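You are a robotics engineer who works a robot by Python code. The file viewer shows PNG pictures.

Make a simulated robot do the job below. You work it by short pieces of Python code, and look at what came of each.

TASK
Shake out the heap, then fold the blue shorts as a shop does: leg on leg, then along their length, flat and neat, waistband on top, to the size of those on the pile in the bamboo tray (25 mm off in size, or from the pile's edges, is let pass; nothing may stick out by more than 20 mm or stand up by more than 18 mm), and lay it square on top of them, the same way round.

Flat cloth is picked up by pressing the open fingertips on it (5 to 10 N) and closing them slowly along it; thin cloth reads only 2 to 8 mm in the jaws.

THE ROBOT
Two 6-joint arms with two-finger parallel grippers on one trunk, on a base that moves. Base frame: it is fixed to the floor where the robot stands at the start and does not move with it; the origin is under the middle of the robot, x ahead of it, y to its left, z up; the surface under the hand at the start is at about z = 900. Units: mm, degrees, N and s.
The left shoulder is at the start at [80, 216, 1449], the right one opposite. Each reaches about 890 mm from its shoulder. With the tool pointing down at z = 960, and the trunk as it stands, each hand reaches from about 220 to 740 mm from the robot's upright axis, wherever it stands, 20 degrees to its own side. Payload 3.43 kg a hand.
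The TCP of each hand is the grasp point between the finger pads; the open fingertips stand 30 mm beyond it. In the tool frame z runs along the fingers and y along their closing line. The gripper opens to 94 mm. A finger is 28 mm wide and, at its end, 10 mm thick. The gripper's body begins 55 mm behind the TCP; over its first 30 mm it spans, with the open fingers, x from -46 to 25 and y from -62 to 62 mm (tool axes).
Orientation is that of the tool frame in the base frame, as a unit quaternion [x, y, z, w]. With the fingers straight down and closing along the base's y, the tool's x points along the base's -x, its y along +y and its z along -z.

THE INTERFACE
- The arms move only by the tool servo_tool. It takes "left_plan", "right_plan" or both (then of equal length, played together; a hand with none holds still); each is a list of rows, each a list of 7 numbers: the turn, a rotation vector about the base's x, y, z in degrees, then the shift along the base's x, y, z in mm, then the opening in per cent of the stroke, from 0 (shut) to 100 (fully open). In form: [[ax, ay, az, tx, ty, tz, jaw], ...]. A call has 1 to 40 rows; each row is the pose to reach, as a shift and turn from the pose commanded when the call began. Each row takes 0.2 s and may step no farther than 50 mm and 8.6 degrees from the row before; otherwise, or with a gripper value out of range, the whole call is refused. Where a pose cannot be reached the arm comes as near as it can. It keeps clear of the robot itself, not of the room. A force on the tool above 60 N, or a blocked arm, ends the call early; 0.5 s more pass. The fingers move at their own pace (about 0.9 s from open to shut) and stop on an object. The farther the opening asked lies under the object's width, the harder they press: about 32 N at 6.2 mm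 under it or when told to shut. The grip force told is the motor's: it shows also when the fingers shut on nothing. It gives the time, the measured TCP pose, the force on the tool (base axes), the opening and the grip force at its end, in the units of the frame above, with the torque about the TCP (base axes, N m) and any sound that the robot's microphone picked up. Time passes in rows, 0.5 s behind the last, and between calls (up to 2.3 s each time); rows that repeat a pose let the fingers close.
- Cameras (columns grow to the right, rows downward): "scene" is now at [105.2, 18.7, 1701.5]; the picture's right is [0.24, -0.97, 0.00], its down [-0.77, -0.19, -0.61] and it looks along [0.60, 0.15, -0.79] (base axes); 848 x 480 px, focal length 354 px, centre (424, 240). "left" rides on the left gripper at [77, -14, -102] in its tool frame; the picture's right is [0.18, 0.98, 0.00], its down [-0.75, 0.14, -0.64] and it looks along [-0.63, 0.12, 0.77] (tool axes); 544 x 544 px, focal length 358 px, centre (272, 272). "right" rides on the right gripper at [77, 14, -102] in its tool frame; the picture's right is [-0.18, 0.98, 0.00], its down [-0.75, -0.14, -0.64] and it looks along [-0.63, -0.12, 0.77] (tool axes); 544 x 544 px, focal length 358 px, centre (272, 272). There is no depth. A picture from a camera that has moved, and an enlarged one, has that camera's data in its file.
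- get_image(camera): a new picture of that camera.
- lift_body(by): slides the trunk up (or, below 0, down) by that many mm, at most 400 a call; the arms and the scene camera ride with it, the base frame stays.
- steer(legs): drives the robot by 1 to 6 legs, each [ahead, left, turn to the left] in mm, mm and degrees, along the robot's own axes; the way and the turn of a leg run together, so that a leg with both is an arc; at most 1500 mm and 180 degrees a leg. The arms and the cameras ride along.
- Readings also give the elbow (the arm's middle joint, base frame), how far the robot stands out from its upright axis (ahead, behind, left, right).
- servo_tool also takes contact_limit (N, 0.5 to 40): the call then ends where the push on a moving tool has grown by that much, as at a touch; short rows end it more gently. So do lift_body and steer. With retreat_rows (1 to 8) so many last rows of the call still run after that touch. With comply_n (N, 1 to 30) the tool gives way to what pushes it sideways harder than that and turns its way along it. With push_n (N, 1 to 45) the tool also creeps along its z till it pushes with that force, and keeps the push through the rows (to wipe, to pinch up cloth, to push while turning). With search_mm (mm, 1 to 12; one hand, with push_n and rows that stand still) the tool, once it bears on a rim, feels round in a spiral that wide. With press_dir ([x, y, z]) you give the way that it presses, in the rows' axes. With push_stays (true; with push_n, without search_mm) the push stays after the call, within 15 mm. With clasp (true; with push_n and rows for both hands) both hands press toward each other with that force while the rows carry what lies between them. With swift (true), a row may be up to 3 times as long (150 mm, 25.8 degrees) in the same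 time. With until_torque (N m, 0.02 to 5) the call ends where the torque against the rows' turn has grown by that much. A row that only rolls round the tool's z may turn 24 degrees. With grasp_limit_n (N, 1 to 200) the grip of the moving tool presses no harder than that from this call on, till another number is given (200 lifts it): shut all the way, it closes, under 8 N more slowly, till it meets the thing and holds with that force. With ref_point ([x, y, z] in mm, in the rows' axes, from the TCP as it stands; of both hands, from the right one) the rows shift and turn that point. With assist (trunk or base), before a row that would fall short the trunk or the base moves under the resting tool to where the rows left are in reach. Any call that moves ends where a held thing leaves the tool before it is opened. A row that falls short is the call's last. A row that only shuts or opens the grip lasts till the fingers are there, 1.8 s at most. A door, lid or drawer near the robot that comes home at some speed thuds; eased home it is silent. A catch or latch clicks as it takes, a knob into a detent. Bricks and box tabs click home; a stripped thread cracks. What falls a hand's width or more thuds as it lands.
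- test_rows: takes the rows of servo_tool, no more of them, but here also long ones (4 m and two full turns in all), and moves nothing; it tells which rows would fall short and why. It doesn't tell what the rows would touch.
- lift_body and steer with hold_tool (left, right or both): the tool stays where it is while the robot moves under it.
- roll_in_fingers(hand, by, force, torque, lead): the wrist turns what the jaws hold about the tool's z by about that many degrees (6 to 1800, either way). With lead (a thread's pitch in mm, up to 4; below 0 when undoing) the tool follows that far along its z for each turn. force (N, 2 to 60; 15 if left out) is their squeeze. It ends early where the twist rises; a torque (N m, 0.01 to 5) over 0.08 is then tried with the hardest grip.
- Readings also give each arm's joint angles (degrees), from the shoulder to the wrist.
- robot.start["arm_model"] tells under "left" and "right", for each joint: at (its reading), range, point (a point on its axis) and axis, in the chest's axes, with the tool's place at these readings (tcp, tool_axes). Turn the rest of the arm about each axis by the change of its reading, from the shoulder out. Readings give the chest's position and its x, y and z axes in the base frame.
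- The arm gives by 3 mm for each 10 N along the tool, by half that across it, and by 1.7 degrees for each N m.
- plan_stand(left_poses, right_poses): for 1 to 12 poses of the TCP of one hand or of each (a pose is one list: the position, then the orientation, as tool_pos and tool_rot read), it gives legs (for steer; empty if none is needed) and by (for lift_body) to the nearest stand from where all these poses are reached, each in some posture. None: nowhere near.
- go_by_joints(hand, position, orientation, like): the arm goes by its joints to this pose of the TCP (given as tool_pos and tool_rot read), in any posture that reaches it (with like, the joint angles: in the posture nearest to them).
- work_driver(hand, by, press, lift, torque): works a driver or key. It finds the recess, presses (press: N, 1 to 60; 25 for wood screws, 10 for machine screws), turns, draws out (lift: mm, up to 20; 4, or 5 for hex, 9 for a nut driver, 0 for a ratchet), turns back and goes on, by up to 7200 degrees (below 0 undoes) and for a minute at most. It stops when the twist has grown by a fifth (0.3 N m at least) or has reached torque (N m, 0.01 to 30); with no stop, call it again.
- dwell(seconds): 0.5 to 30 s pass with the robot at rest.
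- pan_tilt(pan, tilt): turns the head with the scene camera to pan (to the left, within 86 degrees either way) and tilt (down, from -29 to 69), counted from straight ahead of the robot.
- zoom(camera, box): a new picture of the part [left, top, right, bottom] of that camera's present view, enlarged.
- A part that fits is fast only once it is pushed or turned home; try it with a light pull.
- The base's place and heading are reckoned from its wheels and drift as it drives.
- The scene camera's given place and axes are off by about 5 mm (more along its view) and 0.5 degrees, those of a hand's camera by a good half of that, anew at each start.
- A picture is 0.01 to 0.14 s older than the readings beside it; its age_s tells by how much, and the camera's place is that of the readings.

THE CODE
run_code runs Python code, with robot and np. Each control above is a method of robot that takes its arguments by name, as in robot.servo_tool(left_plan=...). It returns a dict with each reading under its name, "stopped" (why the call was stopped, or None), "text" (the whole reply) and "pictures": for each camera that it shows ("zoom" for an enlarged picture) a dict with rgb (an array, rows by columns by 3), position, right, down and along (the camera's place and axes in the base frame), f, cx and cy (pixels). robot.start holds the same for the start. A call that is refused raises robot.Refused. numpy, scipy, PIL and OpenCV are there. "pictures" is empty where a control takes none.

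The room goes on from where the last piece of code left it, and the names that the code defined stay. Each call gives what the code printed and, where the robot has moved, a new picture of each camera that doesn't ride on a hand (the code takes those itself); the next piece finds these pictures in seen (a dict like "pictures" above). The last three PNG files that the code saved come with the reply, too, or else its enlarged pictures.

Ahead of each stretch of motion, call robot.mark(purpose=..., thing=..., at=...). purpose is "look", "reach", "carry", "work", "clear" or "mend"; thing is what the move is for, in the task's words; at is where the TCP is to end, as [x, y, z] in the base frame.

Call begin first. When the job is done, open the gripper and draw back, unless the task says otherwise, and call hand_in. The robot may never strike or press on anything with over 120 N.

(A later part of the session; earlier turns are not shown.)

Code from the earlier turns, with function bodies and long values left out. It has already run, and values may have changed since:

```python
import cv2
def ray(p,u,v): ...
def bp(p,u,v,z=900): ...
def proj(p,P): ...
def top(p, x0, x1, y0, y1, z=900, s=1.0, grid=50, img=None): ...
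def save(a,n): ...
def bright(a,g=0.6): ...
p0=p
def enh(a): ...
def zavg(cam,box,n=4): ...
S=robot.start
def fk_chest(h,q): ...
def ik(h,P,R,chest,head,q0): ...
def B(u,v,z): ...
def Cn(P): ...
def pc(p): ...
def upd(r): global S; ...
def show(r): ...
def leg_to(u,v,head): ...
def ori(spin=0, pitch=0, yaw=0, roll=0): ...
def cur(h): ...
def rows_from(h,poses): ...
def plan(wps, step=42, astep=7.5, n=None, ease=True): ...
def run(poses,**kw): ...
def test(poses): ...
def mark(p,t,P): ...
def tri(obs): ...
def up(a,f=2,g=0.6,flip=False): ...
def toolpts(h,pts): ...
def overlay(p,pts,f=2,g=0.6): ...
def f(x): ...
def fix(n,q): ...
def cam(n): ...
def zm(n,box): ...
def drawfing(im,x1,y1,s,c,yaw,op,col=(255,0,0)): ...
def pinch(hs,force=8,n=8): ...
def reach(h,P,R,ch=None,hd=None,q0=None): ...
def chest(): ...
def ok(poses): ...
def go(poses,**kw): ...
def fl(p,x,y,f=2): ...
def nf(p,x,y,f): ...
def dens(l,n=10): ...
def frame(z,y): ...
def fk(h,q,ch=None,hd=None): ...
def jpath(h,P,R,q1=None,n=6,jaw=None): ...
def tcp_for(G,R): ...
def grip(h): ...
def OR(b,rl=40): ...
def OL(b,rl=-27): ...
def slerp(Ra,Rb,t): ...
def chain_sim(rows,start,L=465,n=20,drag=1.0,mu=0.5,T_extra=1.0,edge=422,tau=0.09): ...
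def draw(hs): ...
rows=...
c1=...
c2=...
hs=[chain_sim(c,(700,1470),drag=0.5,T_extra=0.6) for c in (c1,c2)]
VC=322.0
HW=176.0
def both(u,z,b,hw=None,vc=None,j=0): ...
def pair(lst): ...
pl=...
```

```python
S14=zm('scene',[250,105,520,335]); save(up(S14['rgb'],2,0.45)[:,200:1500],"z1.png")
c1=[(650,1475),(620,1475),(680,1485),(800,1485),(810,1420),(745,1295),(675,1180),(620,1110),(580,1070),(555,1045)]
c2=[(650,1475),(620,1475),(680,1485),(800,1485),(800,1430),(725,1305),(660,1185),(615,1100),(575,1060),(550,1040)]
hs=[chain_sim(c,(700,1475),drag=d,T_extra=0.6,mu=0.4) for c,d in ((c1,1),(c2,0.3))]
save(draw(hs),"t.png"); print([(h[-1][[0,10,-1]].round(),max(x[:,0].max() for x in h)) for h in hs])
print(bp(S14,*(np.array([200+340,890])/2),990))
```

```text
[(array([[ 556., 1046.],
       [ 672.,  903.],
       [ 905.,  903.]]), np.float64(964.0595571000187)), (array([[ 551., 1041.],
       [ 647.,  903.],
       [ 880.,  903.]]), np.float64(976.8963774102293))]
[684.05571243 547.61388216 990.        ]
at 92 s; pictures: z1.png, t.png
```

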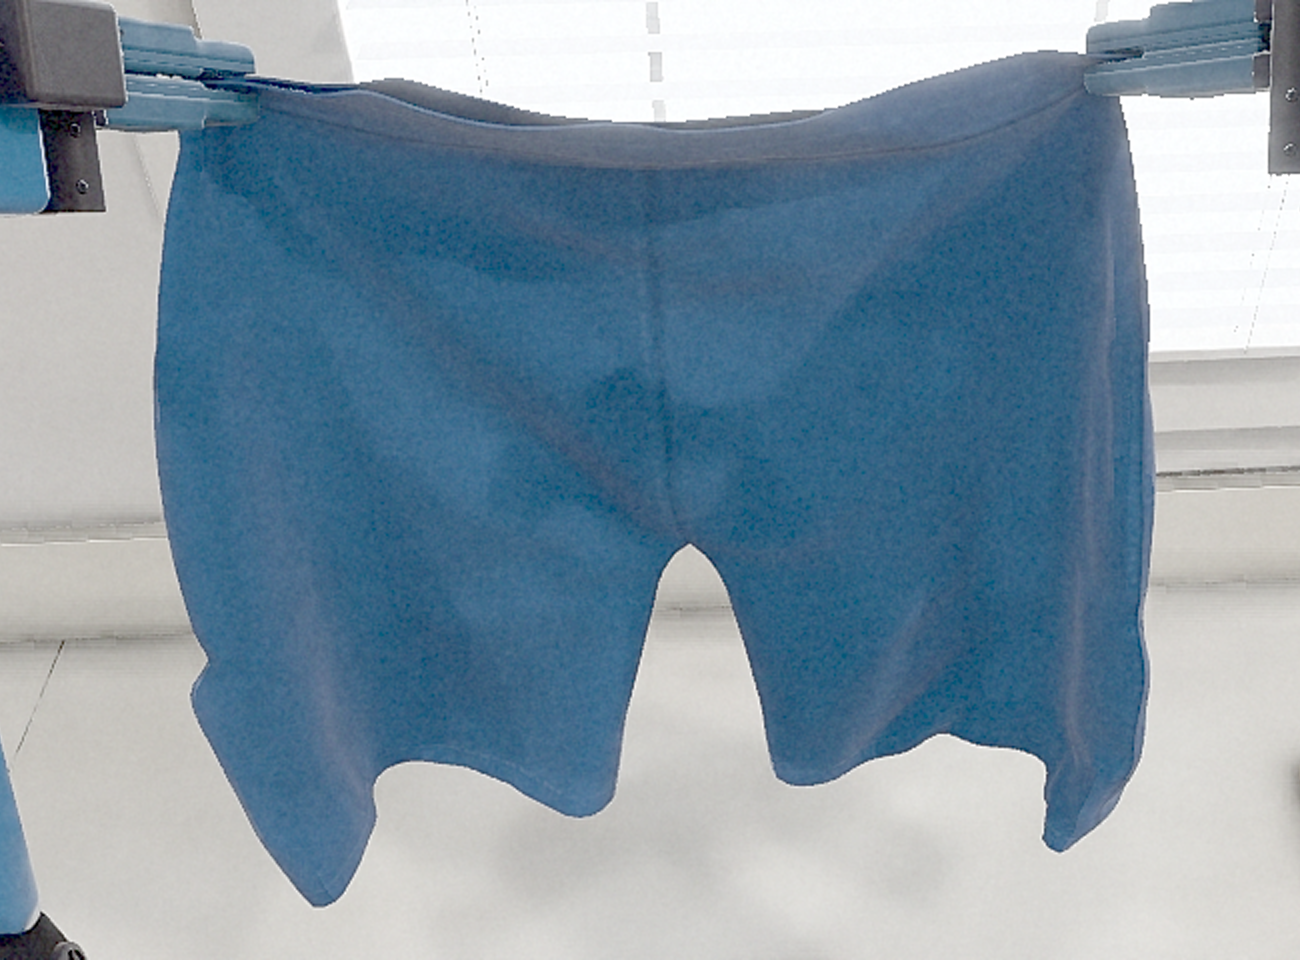

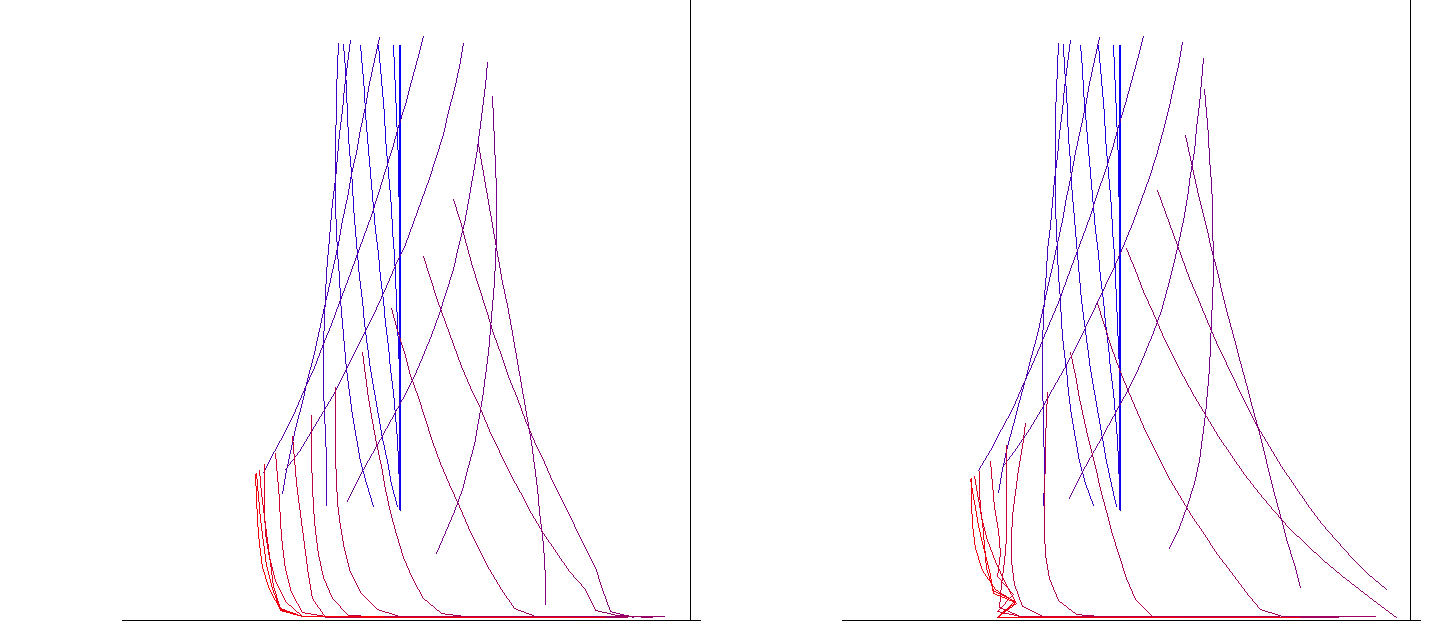

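```python
HW=177.0
pl=pair([(655,1480,68),(625,1480,73),(682,1492,70),(800,1492,66),(805,1437,64),(737,1312,60),(672,1192,56),(620,1112,54),(580,1070,52),(552,1043,50)])
mark("work","blue shorts, throw them out flat on the counter",pl['left'][-1][0])
r=go(pl,swift=True)
S15=zm('scene',[230,230,560,430]); save(up(S15['rgb'],1.8,0.55),"z1.png")
```

```text
stopped: None t 95.8
left C [ 539.2  507.3 1053.7] F [-2.3 -0.7  1.9] w 6.0 g 30.1 q [14.0, -8.7, 0.0, 121.2, 39.0, -73.2, -114.8]
right C [ 541.1  133.3 1052.1] F [-3.9 -0.4  0.6] w 3.1 g 31.9 q [18.0, -5.3, 0.0, 114.0, 54.1, -79.2, 57.0]
at 96 s; pictures: scene, z1.png
```

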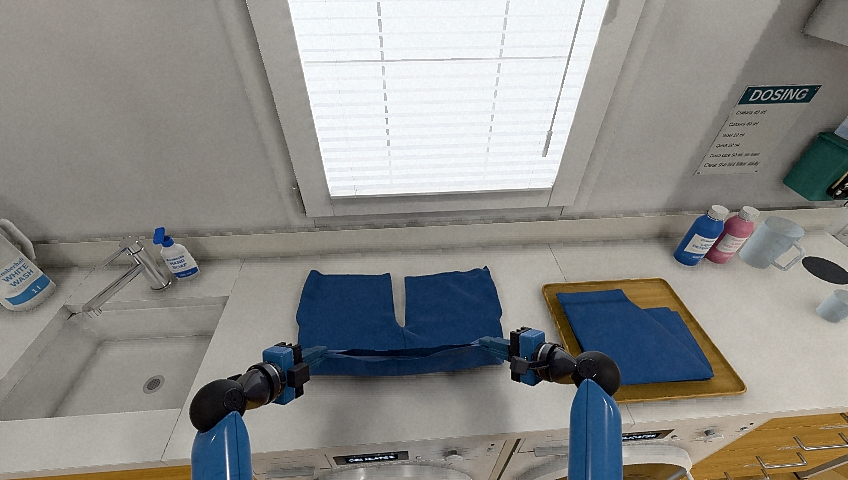

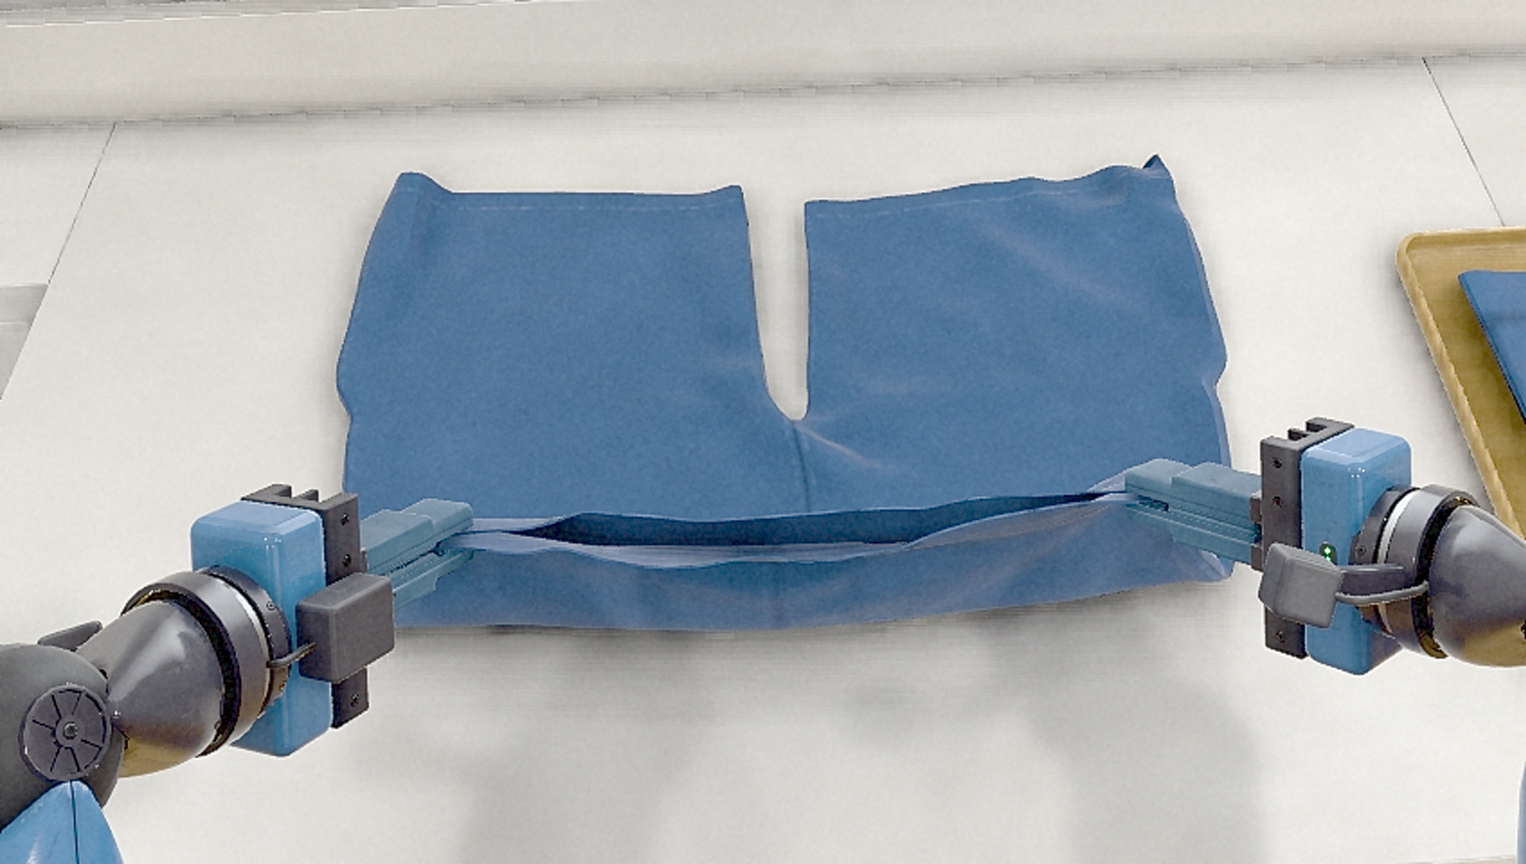

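```python
save(bright(top(S15,500,1020,-60,700,z=903,s=2),0.6),"t.png")
hem=zm('scene',[440,250,520,300]); save(up(hem['rgb'],1.6,0.5),"z1.png")
hem=zm('scene',[280,250,360,300]); save(up(hem['rgb'],1.6,0.5),"z2.png")
```

```text
at 96 s; pictures: t.png, z1.png, z2.png
```

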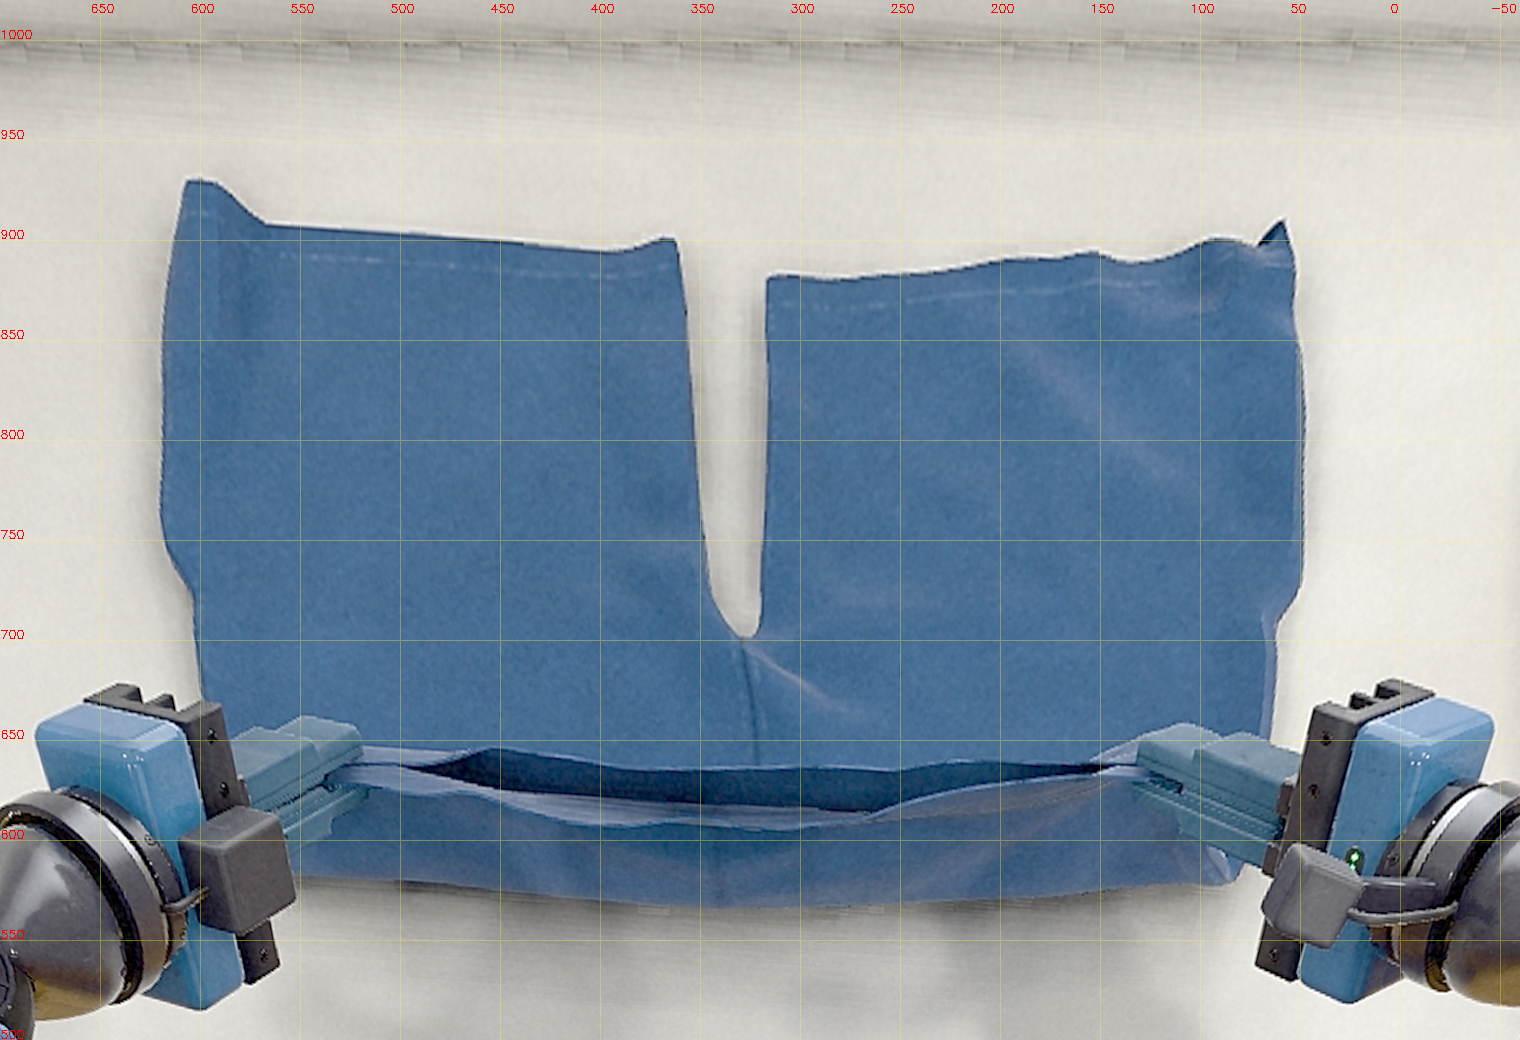

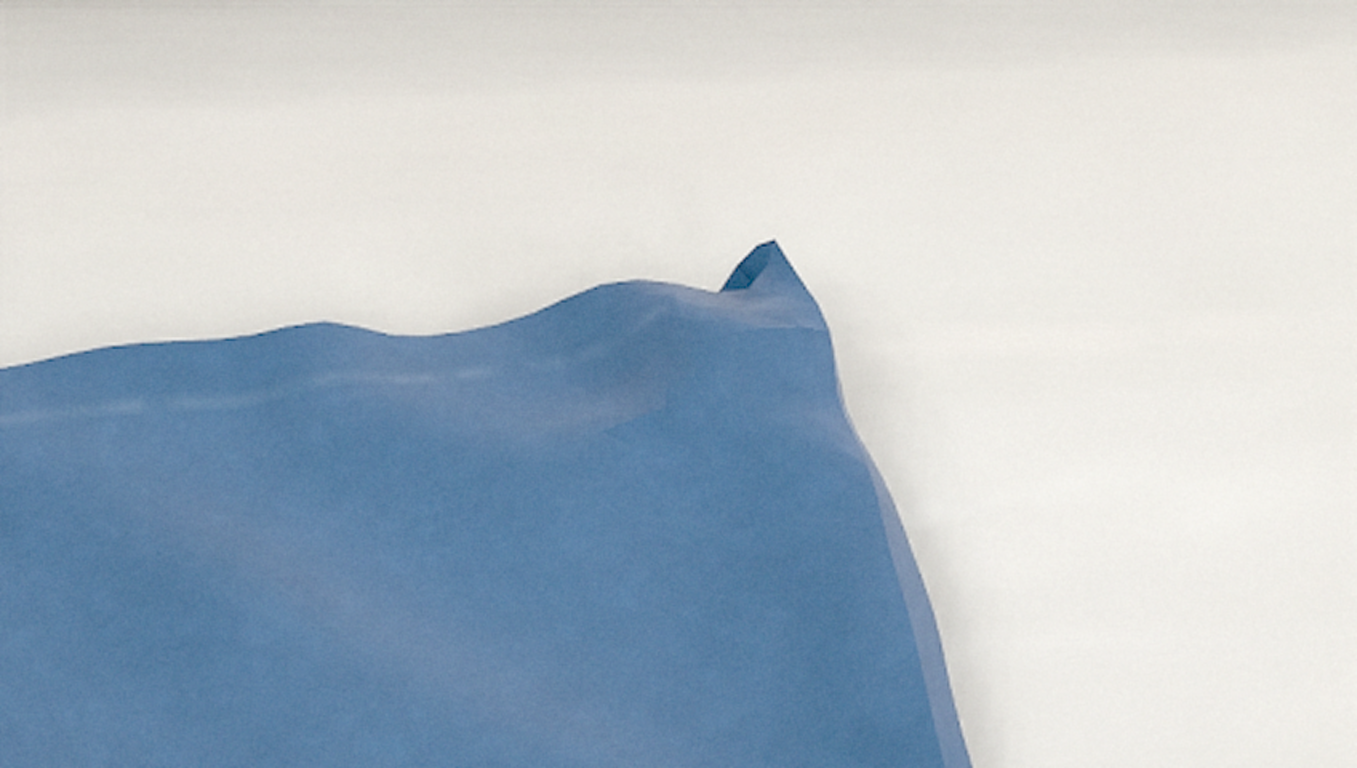

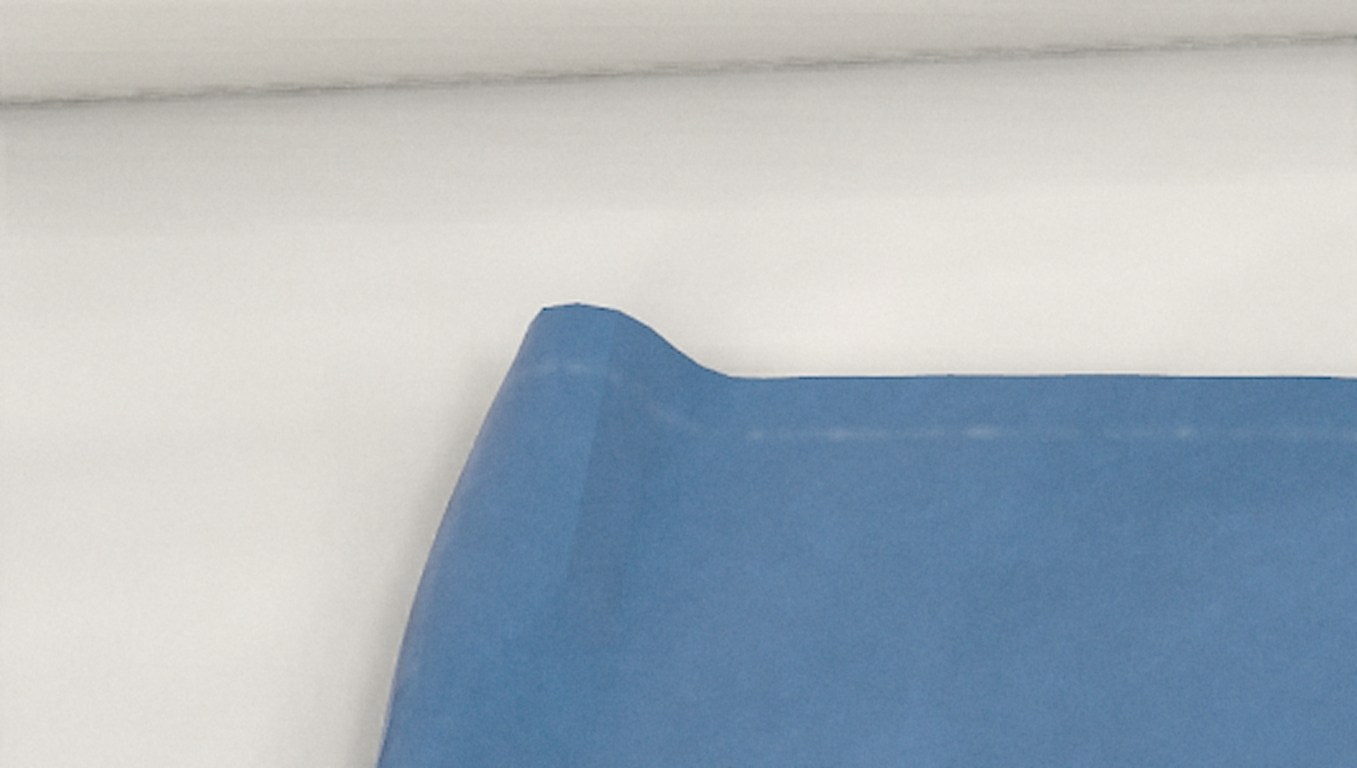

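```python
E=zm('scene',[250,425,560,470]); save(top(E,380,480,50,600,z=900,s=2.6,grid=20),"t.png")
```

```text
at 96 s; pictures: t.png
```

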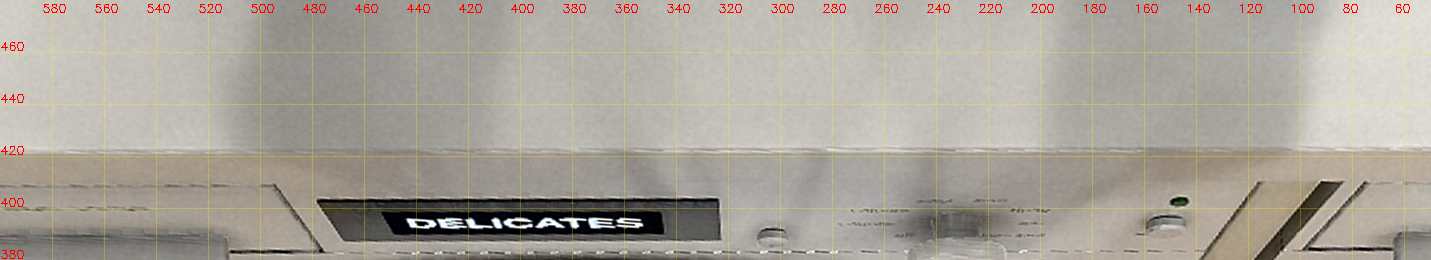

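```python
ws=[both(490,988,54),both(440,945,59),both(402,920,62)]
pl=plan({'left':[w[0] for w in ws],'right':[w[1] for w in ws]},step=24)
mark("work","blue shorts, lay the waistband down",pl['left'][-1][0])
r=go(pl)
r=upd(robot.pan_tilt(pan=0,tilt=64))
S16=zm('scene',[250,110,610,360]); save(bright(top(S16,340,960,-20,680,z=903,s=2),0.6),"t.png")
```

```text
left hand would fall short: row 6, 7, 8, 9 (row 6: the arm would meet the robot's body; short by 25.0 mm and 2.0 degrees; no clear posture reaches the last pose from here; it does with the base 100.0 mm ahead and 0.0 to the left; it does with the tool turned by [7.0, -1.0, 13.0] degrees about the base axes; with assist the robot looks for a place from which the rows are in reach)
right hand would fall short: row 6, 7, 8, 9 (row 6: the arm would meet the robot's body; short by 16.0 mm and 1.0 degrees; the last pose is in reach with the trunk moved by -700.0 mm; with assist the robot looks for a place from which the rows are in reach)
Traceback (most recent call last):
  File "code55", line 5, in <module>
    r=go(pl)
  File "code22", line 9, in go
    raise RuntimeError('not in reach')
RuntimeError: not in reach
at 96 s; pictures: scene
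```

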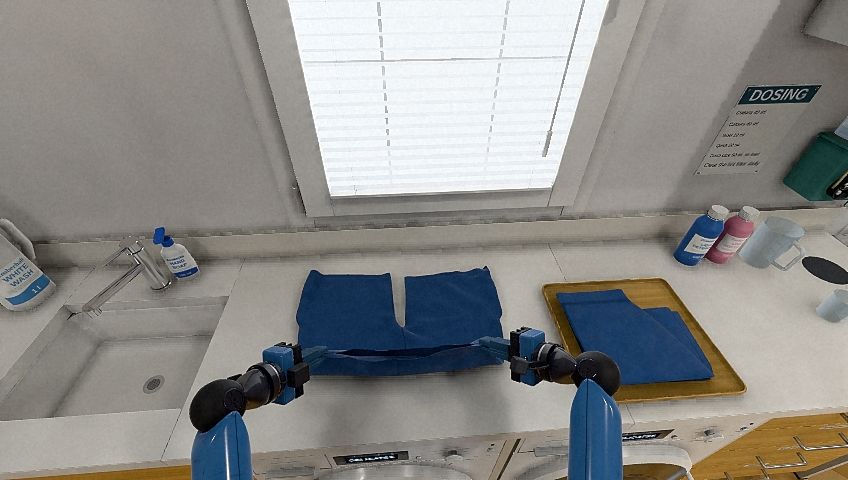

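```python
for ue,b in ((402,50),(402,40),(402,30),(415,45),(415,35),(430,50),(430,40)):
    ws=[both(490,988,(50*2+b)/3),both(445,947,(50+2*b)/3),both(ue,922,b)]
    pl=plan({'left':[w[0] for w in ws],'right':[w[1] for w in ws]},step=24)
    t=robot.test_rows(left_plan=rows_from('left',pl['left']),right_plan=rows_from('right',pl['right']))['text']
    q,e=reach('left',*pl['left'][-1][:2]); 
    print(ue,b,q.round(),fk('left',q)[2][3].round(),[l[:110] for l in t.split('\n')])
```

```text
402 50 [  28.  -32.    0.  116.   54.  -63. -148.] [ -24.  452. 1123.] ["left hand would fall short: row 6, 7, 8, 9 (row 6: the arm would meet the robot's body; short by 8.0 mm and 0.", "right hand would fall short: row 7, 8, 9 (row 7: the arm would meet the robot's body; short by 21.0 mm and 0.0"]
402 40 [  24.  -30.    0.  119.   44.  -70. -133.] [ -14.  469. 1116.] ["left hand would fall short: row 7, 8 (row 7: the arm would meet the robot's body; short by 25.0 mm and 2.0 deg", "right hand would fall short: row 7, 8 (row 7: the arm would meet the robot's body; short by 20.0 mm and 1.0 de"]
402 30 [  21.  -26.    0.  120.   36.  -79. -121.] [   4.  486. 1106.] ["left hand would fall short: row 8 (row 8: the arm would meet the robot's body; short by 6.0 mm and 1.0 degrees", "right hand would fall short: row 8 (row 8: the arm would meet the robot's body; short by 7.0 mm and 1.0 degree"]
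415 45 [  24.  -29.    0.  116.   48.  -65. -138.] [ -13.  470. 1115.] ["left hand would fall short: row 6, 7, 8 (row 6: the arm would meet the robot's body; short by 6.0 mm and 0.0 d", "right hand would fall short: row 7, 8 (row 7: the arm would meet the robot's body; short by 20.0 mm and 1.0 de"]
415 35 [  21.  -26.    0.  118.   39.  -74. -125.] [   4.  485. 1107.] ["left hand would fall short: row 8 (row 8: the arm would meet the robot's body; short by 11.0 mm and 1.0 degree", "right hand would fall short: row 8 (row 8: the arm would meet the robot's body; short by 7.0 mm and 1.0 degree"]
430 50 [  24.  -28.    0.  114.   52.  -61. -143.] [  -9.  473. 1113.] ["left hand would fall short: row 6, 7, 8 (row 6: the arm would meet the robot's body; short by 10.0 mm and 0.0 ", "right hand would fall short: row 7, 8 (row 7: the arm would meet the robot's body; short by 22.0 mm and 0.0 de"]
430 40 [  21.  -25.    0.  116.   42.  -69. -129.] [   5.  486. 1106.] ["left hand would fall short: row 8 (row 8: the arm would meet the robot's body; short by 16.0 mm and 2.0 degree"]
at 96 s; pictures: scene
```

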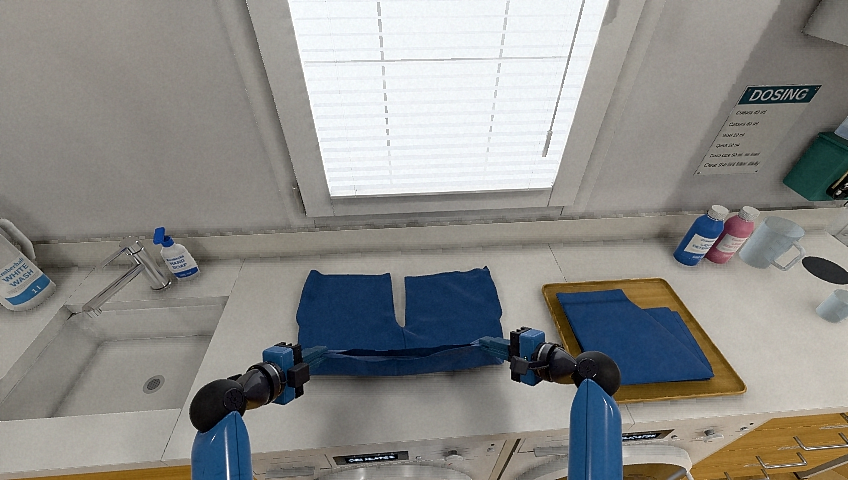

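```python
def both2(u,z,b,rl,rr,hw=177.0,vc=322.0,j=0):
    return (tcp_for((u,vc+hw,z),OL(b,rl)),OL(b,rl),j),(tcp_for((u,vc-hw,z),OR(b,rr)),OR(b,rr),j)
for ue,b,rl,rr in ((402,45,-10,15),(402,35,-15,22),(402,25,-20,30),(402,30,-15,25),(402,50,0,5)):
    ws=[both2(490,988,(50*2+b)/3,(-27*2+rl)/3,(80+rr)/3),both2(445,947,(50+3*b)/4,(-27+3*rl)/4,(40+3*rr)/4),both2(ue,922,b,rl,rr)]
    pl=plan({'left':[w[0] for w in ws],'right':[w[1] for w in ws]},step=24)
    t=robot.test_rows(left_plan=rows_from('left',pl['left']),right_plan=rows_from('right',pl['right']))['text']
    q,e=reach('left',*pl['left'][-1][:2]); q2,e=reach('right',*pl['right'][-1][:2])
    print(ue,b,rl,rr,q.round(),(fk('left',q)[2][3]-chest()[0]).round(),(fk('right',q2)[2][3]-chest()[0]).round(),[l[:100] for l in t.split('\n')])
```

```text
402 45 -10 15 [   4.  -37.    0.  123.   19.  -43. -106.] [-106.  204. -313.] [-103. -200. -315.] ['every row is in reach']
402 35 -15 22 [  10.  -31.    0.  124.   23.  -62. -110.] [ -75.  189. -328.] [ -67. -183. -332.] ['every row is in reach']
402 25 -20 30 [  13.  -25.    0.  123.   26.  -79. -108.] [ -37.  188. -344.] [ -23. -183. -348.] ['every row is in reach']
402 30 -15 25 [   9.  -29.    0.  125.   21.  -69. -106.] [ -61.  194. -335.] [ -48. -182. -340.] ['every row is in reach']
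402 50 0 5 [-15. -38.   0. 121. -20. -36. -63.] [-108.  267. -308.] [-109. -262. -308.] ['every row is in reach']
at 96 s; pictures: scene
```

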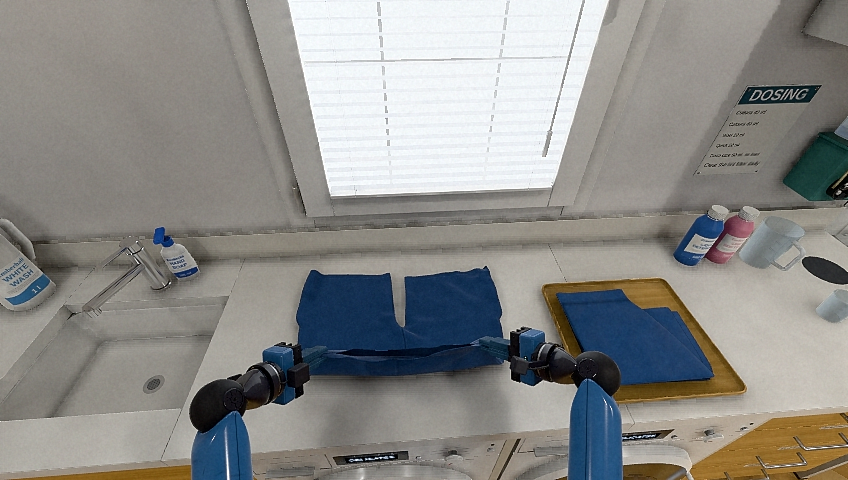

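```python
ue,b,rl,rr=404,38,-14,21
ws=[both2(490,988,(50*2+b)/3,(-27*2+rl)/3,(80+rr)/3),both2(445,947,(50+3*b)/4,(-27+3*rl)/4,(40+3*rr)/4),both2(ue,922,b,rl,rr)]
pl=plan({'left':[w[0] for w in ws],'right':[w[1] for w in ws]},step=24)
mark("work","blue shorts, lay the waistband down",pl['left'][-1][0])
r=go(pl)
r=upd(robot.pan_tilt(pan=0,tilt=64))
S16=zm('scene',[250,110,610,360]); save(bright(top(S16,340,960,-20,680,z=903,s=2),0.6),"t.png")
```

```text
stopped: None t 98.8
left C [393.  503.1 935.8] F [-0.5 -4.4  1.9] w 6.0 g 30.1 q [8.7, -32.8, 0.0, 123.7, 23.2, -57.0, -110.1]
right C [394.6 138.  935.1] F [-2.   1.2  1.5] w 3.1 g 31.7 q [12.1, -31.1, 0.0, 121.9, 32.1, -62.0, 62.7]
at 100 s; pictures: scene, t.png
```

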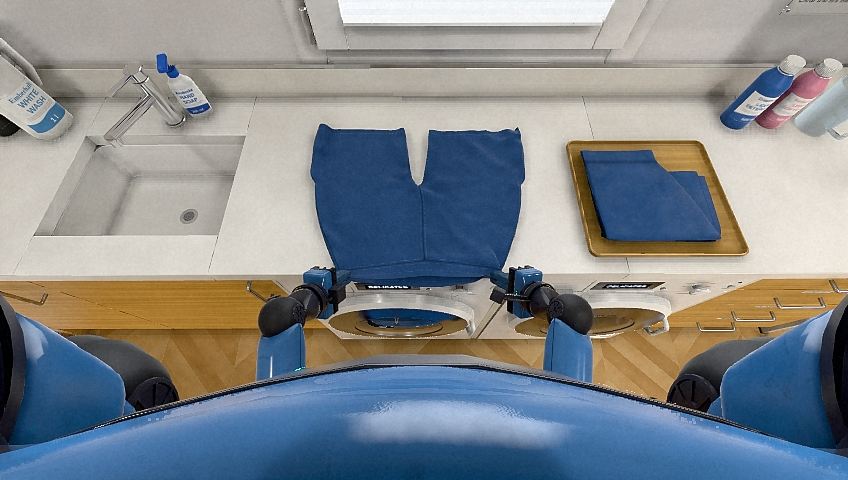

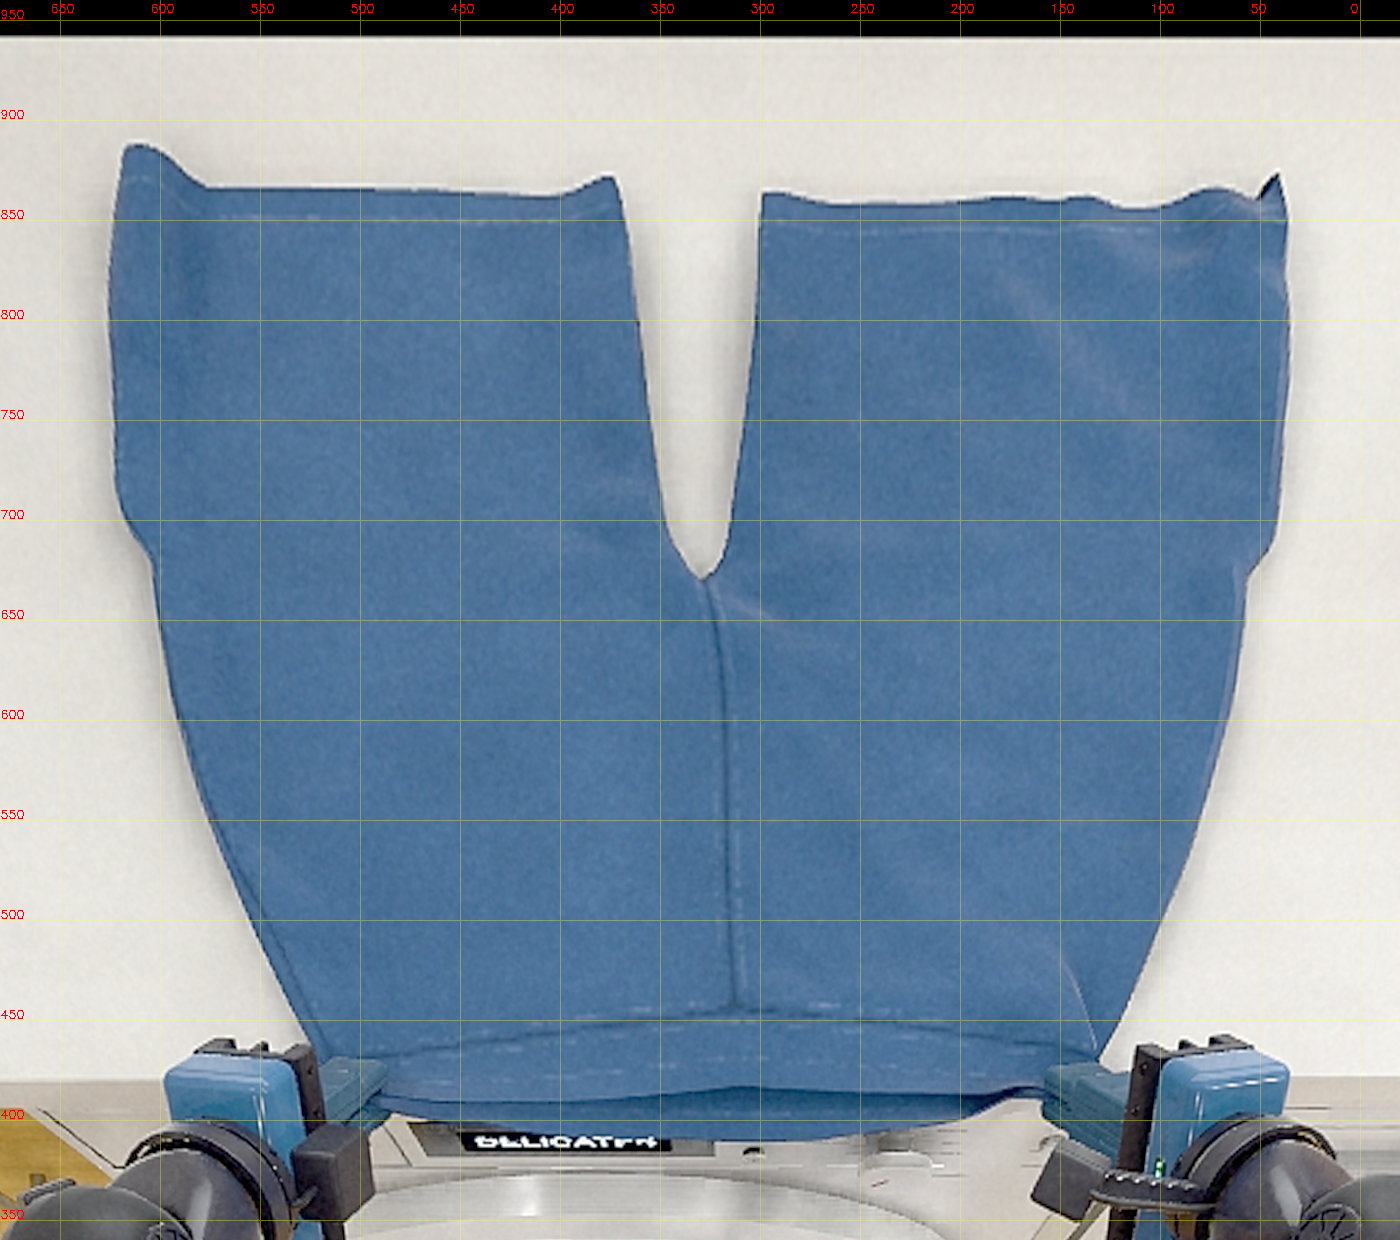

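```python
for z in (150,300,450):
    print(z,[bp(p0,u,v,z)[:2].round().tolist() for u,v in ((352,472),(365,461),(385,455),(410,454),(450,465),(485,479))])
save(cv2.resize(bright(p0['rgb'][400:480,280:560]),None,fx=5,fy=5,interpolation=cv2.INTER_CUBIC),"z1.png")
print(r['text'][-420:])
d=zm('scene',[300,270,560,370]); save(up(d['rgb'],1.6,0.8),"z2.png")
```

```text
150 [[161.0, 306.0], [205.0, 271.0], [242.0, 204.0], [268.0, 114.0], [270.0, -40.0], [258.0, -172.0]]
300 [[156.0, 278.0], [196.0, 247.0], [229.0, 186.0], [252.0, 105.0], [254.0, -34.0], [243.0, -154.0]]
450 [[150.0, 250.0], [186.0, 222.0], [215.0, 168.0], [236.0, 95.0], [238.0, -29.0], [229.0, -135.0]]
right_width: 3.1
right_finger_force: 32.4
right_joint angles: [12.1, -31.1, 0.0, 121.9, 32.1, -62.0, 62.8]
right_elbow: [-7.0, 135.0, 1120.0]
trunk travel left (down, up): [-781.0, 59.0]
robot x, y, heading: [99.5, 298.5, -10.9]
stands out: [380.0, 380.0, 380.0, 360.0]
chest position: [98.6, 300.6, 1449.0]
chest axes: [[0.9814, -0.1919, 0.0], [0.1919, 0.9814, -0.0001], [0.0, 0.0001, 1.0]]
head pan, tilt: [-0.1, 63.9]
at 100 s; pictures: z1.png, z2.png
```

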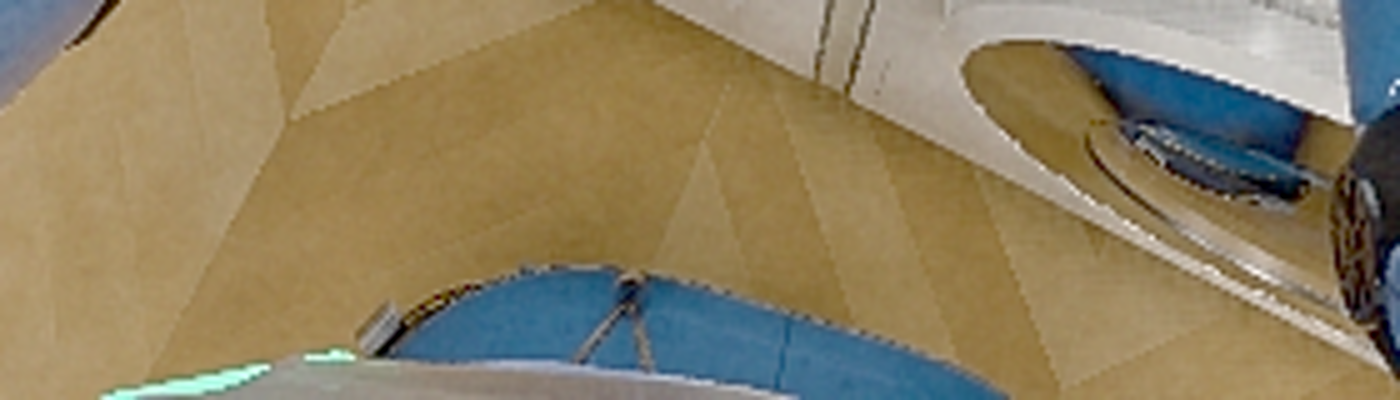

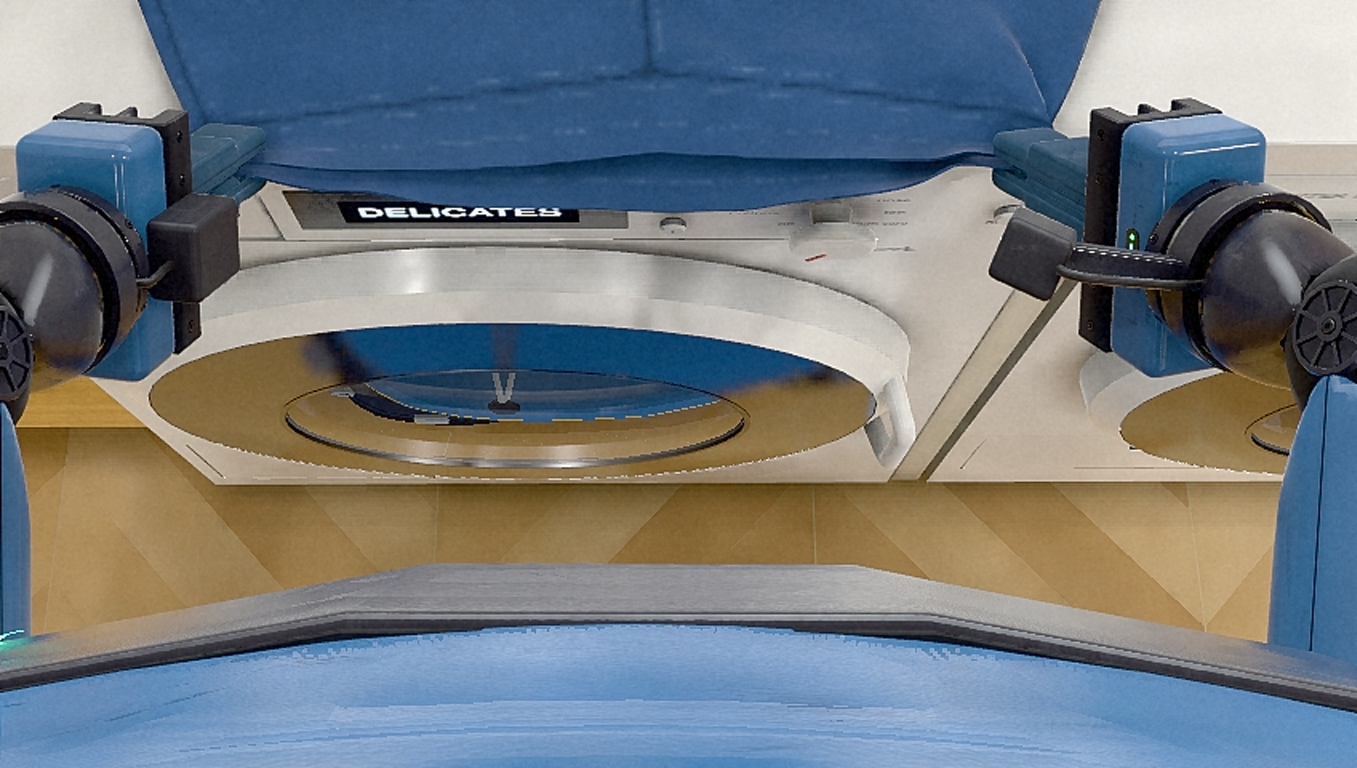

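```python
L1_,L2_=364.1,319.8
def fik(h,P,R,st):
    u0,v0,hd,zc=st; a=np.radians(hd); ca,sa=np.cos(a),np.sin(a); sg=1 if h=='left' else -1
    sh=np.array([u0+79.6*ca-sg*215.6*sa, v0+79.6*sa+sg*215.6*ca, zc])
    W=P-205*R[:,2]; d=W-sh; rr_=np.hypot(d[0],d[1]); D=np.hypot(rr_,d[2]); az=np.arctan2(d[1],d[0])
    m=[(678-D)/3]; D=min(D,683)
    e1=np.arctan2(d[2],rr_)-np.arccos(np.clip((L1_**2+D*D-L2_**2)/(2*L1_*D),-1,1))
    bend=np.pi-np.arccos(np.clip((L1_**2+L2_**2-D*D)/(2*L1_*L2_),-1,1))
    hx=np.array([np.cos(az),np.sin(az),0]); up_=np.array([0,0,1.]); lat=np.cross(up_,hx)
    E=sh+L1_*(np.cos(e1)*hx+np.sin(e1)*up_); ef=e1+bend+np.radians(6.65)
    fa=np.cos(ef)*hx+np.sin(ef)*up_; dn=np.sin(ef)*hx-np.cos(ef)*up_
    z=R[:,2]; q6=-np.degrees(np.arccos(np.clip(z@fa,-1,1))); ro=np.arctan2(z@lat,z@dn)
    ax=np.cos(ro)*lat-np.sin(ro)*dn   # wrist pitch axis (= tool y at q7=0)
    q7=np.degrees(np.arctan2(np.cross(ax,R[:,1])@z,ax@R[:,1]))
    q1=(np.degrees(az)-hd+180)%360-180
    q=np.array([sg*q1,np.degrees(e1)+84.14,0,np.degrees(bend)+12.5,-sg*np.degrees(ro),q6,-sg*q7])
    m+=[107-abs(q[0]),q[1]+66,147-q[3],164-abs(q[4]),115+q[5],172-abs(q[6])]
    caps=[(sh,E,62),(E,W,50),(W,P-85*z,42),(P-70*z+40*R[:,1]-5*R[:,0],P-70*z-40*R[:,1]-5*R[:,0],38),(P-55*z,P+15*z,22),(P-102*z+77*R[:,0],P-125*z+60*R[:,0],24)]
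    return q,min(m),caps
def segd(a,b,c,d):
    t=np.linspace(0,1,9)[:,None]; X=a+(b-a)*t; cd=d-c; s=np.clip((X-c)@cd/(cd@cd+1e-9),0,1)[:,None]
    return np.linalg.norm(X-(c+s*cd),axis=1).min()
def clear(ca,cb): return min(segd(a,b,c,d)-r1-r2 for a,b,r1 in ca for c,d,r2 in cb)
def bodyclear(caps,st):
    A=np.array([st[0]-20,st[1],700.]); Bb=np.array([st[0]-20,st[1],st[3]-100])
    return min(segd(a,b,A,Bb)-130-r for a,b,r in caps[:3])
c_,a_=chest(); st=(c_[0],c_[1],a_,c_[2])
for h in ('left','right'):
    q,m,caps=fik(h,*cur(h),st); print(q.round(),S[h+'_joint angles'],round(m),round(bodyclear(caps,st)))
print(st)
```

```text
[   9.  -33.    0.  124.   23.  -57. -110.] [8.7, -32.8, 0.0, 123.7, 23.2, -57.0, -110.1] 23 6
[ 12. -31.   0. 122.  32. -62.  63.] [12.1, -31.1, 0.0, 121.9, 32.1, -62.0, 62.8] 25 -2
(np.float64(38.88335353194759), np.float64(313.95924069552336), np.float64(0.03615390845953215), np.float64(1448.9999999999998))
at 100 s; pictures: none, as the robot has not moved
```

```python
import itertools
def nearG(th): return np.array([404,322+177*np.cos(th),922+150*np.sin(th)])
def farG(th,uf): return np.array([uf,329+280*np.cos(th),915+240*np.sin(th)])
ths=np.radians([0,45,90,135,180])
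NO={};FO={}
for k,th in enumerate(ths):
    sp=-90-[0,40,80,105,120][k]
    NO[k]=[((p,y),ori(spin=sp,pitch=p,yaw=y)) for p in (30,45,60) for y in (-45,-30,-15,0,15)]
    rolls=[0] if k==0 else ([0,-20,20] if k<4 else [0,20])
    FO[k]=[((p,y,rl),ori(spin=0,pitch=p,yaw=y,roll=rl)) for p in (0,15,30,45) for y in (-20,0,25) for rl in rolls]
def best_at(k,st,uf,near='left',far='right'):
    th=ths[k]; A=[];Bc=[]
    for key,R in NO[k]:
        q,m,caps=fik(near,nearG(th)-18*R[:,2],R,st)
        if m>3 and bodyclear(caps,st)>0: A.append((abs(key[0]-50)*0.3+abs(key[1])*0.4,key,caps))
    for key,R in FO[k]:
        q,m,caps=fik(far,farG(th,uf)-18*R[:,2],R,st)
        if m>3: Bc.append((key[0]*(1 if k==0 else 0.4)+abs(key[1])*0.4+abs(key[2])*0.1,key,caps))
    A.sort(key=lambda x:x[0]); Bc.sort(key=lambda x:x[0]); best=None
    for a in A[:5]:
        for b in Bc[:4]:
            c=clear(a[2],b[2]); cost=a[0]+b[0]+max(0,40-c)
            if c>10 and (best is None or cost<best[0]): best=(round(cost),a[1],b[1],round(c))
    return best
res=[]
import time; t0=time.time()
for hd in (0,15,30,45):
    u0={0:90,15:70,30:45,45:35}[hd]
    for v0 in (220,280,340,400,460):
        for zc in (1250,1350,1449):
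            st=(u0,v0,hd,zc); out=[]
            for k in (0,4,2,1,3):
                b=best_at(k,st,825)
                if b is None: break
                out.append((k,b))
            res.append((-len(out),sum(b[0] for k,b in out),st,sorted(out)))
res.sort(key=lambda x:x[:2]); print(time.time()-t0)
for x in res[:10]: print(x)
```

```text
0.5872328281402588
(-1, 8, (35, 400, 45, 1250), [(0, (8, (45, -15), (0, 0, 0), 86))])
(-1, 14, (35, 460, 45, 1350), [(0, (14, (45, -30), (0, 0, 0), 117))])
(-1, 15, (35, 460, 45, 1250), [(0, (15, (60, -30), (0, 0, 0), 73))])
(-1, 16, (45, 400, 30, 1250), [(0, (16, (45, 0), (15, 0, 0), 66))])
(-1, 16, (35, 340, 45, 1250), [(0, (16, (45, 0), (15, 0, 0), 64))])
(-1, 21, (45, 460, 30, 1350), [(0, (21, (30, 0), (15, 0, 0), 58))])
(-1, 22, (35, 400, 45, 1350), [(0, (22, (45, -15), (15, 0, 0), 74))])
(-1, 24, (70, 460, 15, 1250), [(0, (24, (60, -15), (15, 0, 0), 90))])
(-1, 26, (35, 340, 45, 1350), [(0, (26, (45, 0), (15, 25, 0), 116))])
(-1, 28, (35, 460, 45, 1449), [(0, (28, (45, -30), (15, 0, 0), 122))])
at 100 s; pictures: none, as the robot has not moved
```

```python
for k in range(5):
    rs=[]
    for hd in (0,15,30,45):
        u0={0:60,15:50,30:40,45:35}[hd]
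        for v0 in range(-40,560,60):
            for zc in (1300,1449):
                b=best_at(k,(u0,v0,hd,zc),825)
                if b: rs.append((hd,zc,v0,b[0]))
    print('k',k)
    for hd in (0,15,30,45):
        for zc in (1300,1449): print('  ',hd,zc,[(x[2],x[3]) for x in rs if x[0]==hd and x[1]==zc])
```

```text
k 0
   0 1300 [(440, 56), (500, 70)]
   0 1449 []
   15 1300 [(380, 56), (440, 32), (500, 52)]
   15 1449 [(500, 61)]
   30 1300 [(320, 42), (380, 32), (440, 21), (500, 30)]
   30 1449 [(440, 46), (500, 44)]
   45 1300 [(200, 56), (260, 42), (320, 26), (380, 22), (440, 14), (500, 21)]
   45 1449 [(320, 56), (380, 36), (440, 28), (500, 34)]
k 1
   0 1300 []
   0 1449 [(380, 22), (440, 16), (500, 20)]
   15 1300 [(500, 16)]
   15 1449 [(260, 22), (320, 16), (380, 10), (440, 12), (500, 18)]
   30 1300 [(140, 28), (200, 28), (260, 16), (320, 4), (380, 10), (440, 23), (500, 58)]
   30 1449 [(200, 16), (260, 10), (320, 10), (380, 8), (440, 12), (500, 20)]
   45 1300 [(80, 16), (140, 10), (200, 10), (260, 4), (320, 16), (380, 31), (440, 64)]
   45 1449 [(80, 32), (140, 16), (200, 10), (260, 4), (320, 4), (380, 14), (440, 20)]
k 2
   0 1300 [(500, 32)]
   0 1449 [(140, 29), (200, 17), (260, 14), (320, 10), (380, 14), (440, 20), (500, 27)]
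   15 1300 [(440, 52)]
   15 1449 [(20, 28), (80, 22), (140, 10), (200, 10), (260, 8), (320, 8), (380, 12), (440, 20)]
   30 1300 [(-40, 29), (20, 29), (80, 23), (140, 23), (200, 33), (260, 22)]
   30 1449 [(-40, 22), (20, 17), (80, 16), (140, 4), (200, 4), (260, 6), (320, 23)]
   45 1300 [(-40, 16), (20, 14), (80, 16), (140, 16), (200, 41), (260, 41)]
   45 1449 [(-40, 10), (20, 14), (80, 10), (140, 2), (200, 4), (260, 23), (320, 29)]
k 3
   0 1300 [(260, 16)]
   0 1449 [(-40, 22), (20, 17), (80, 14), (140, 10), (200, 8), (260, 12), (320, 20), (380, 26)]
   15 1300 [(-40, 29), (260, 34), (320, 39)]
   15 1449 [(-40, 14), (20, 11), (80, 8), (140, 4), (200, 6), (260, 12), (320, 20)]
   30 1300 [(-40, 16), (20, 17), (80, 16), (140, 26), (200, 27), (260, 35)]
   30 1449 [(-40, 8), (20, 10), (80, 3), (140, 14), (200, 14), (260, 20)]
   45 1300 [(-40, 10), (20, 14), (80, 22), (140, 29)]
   45 1449 [(-40, 2), (20, 8), (80, 8), (140, 16), (200, 26)]
k 4
   0 1300 [(-40, 23), (20, 15), (80, 10), (140, 8), (200, 14), (260, 26), (320, 33)]
   0 1449 [(80, 30), (140, 20), (200, 24), (260, 18), (320, 46)]
   15 1300 [(-40, 8), (20, 14), (80, 9), (140, 16), (200, 14), (260, 20)]
   15 1449 [(-40, 23), (20, 15), (80, 14), (140, 18), (200, 24), (260, 26)]
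   30 1300 [(-40, 4), (20, 2), (80, 8), (140, 14), (200, 20)]
   30 1449 [(-40, 10), (20, 9), (80, 14), (140, 20), (200, 26)]
   45 1300 [(-40, 2), (20, 2), (80, 14), (140, 21)]
   45 1449 [(-40, 8), (20, 8), (80, 14), (140, 20)]
at 100 s; pictures: none, as the robot has not moved
```

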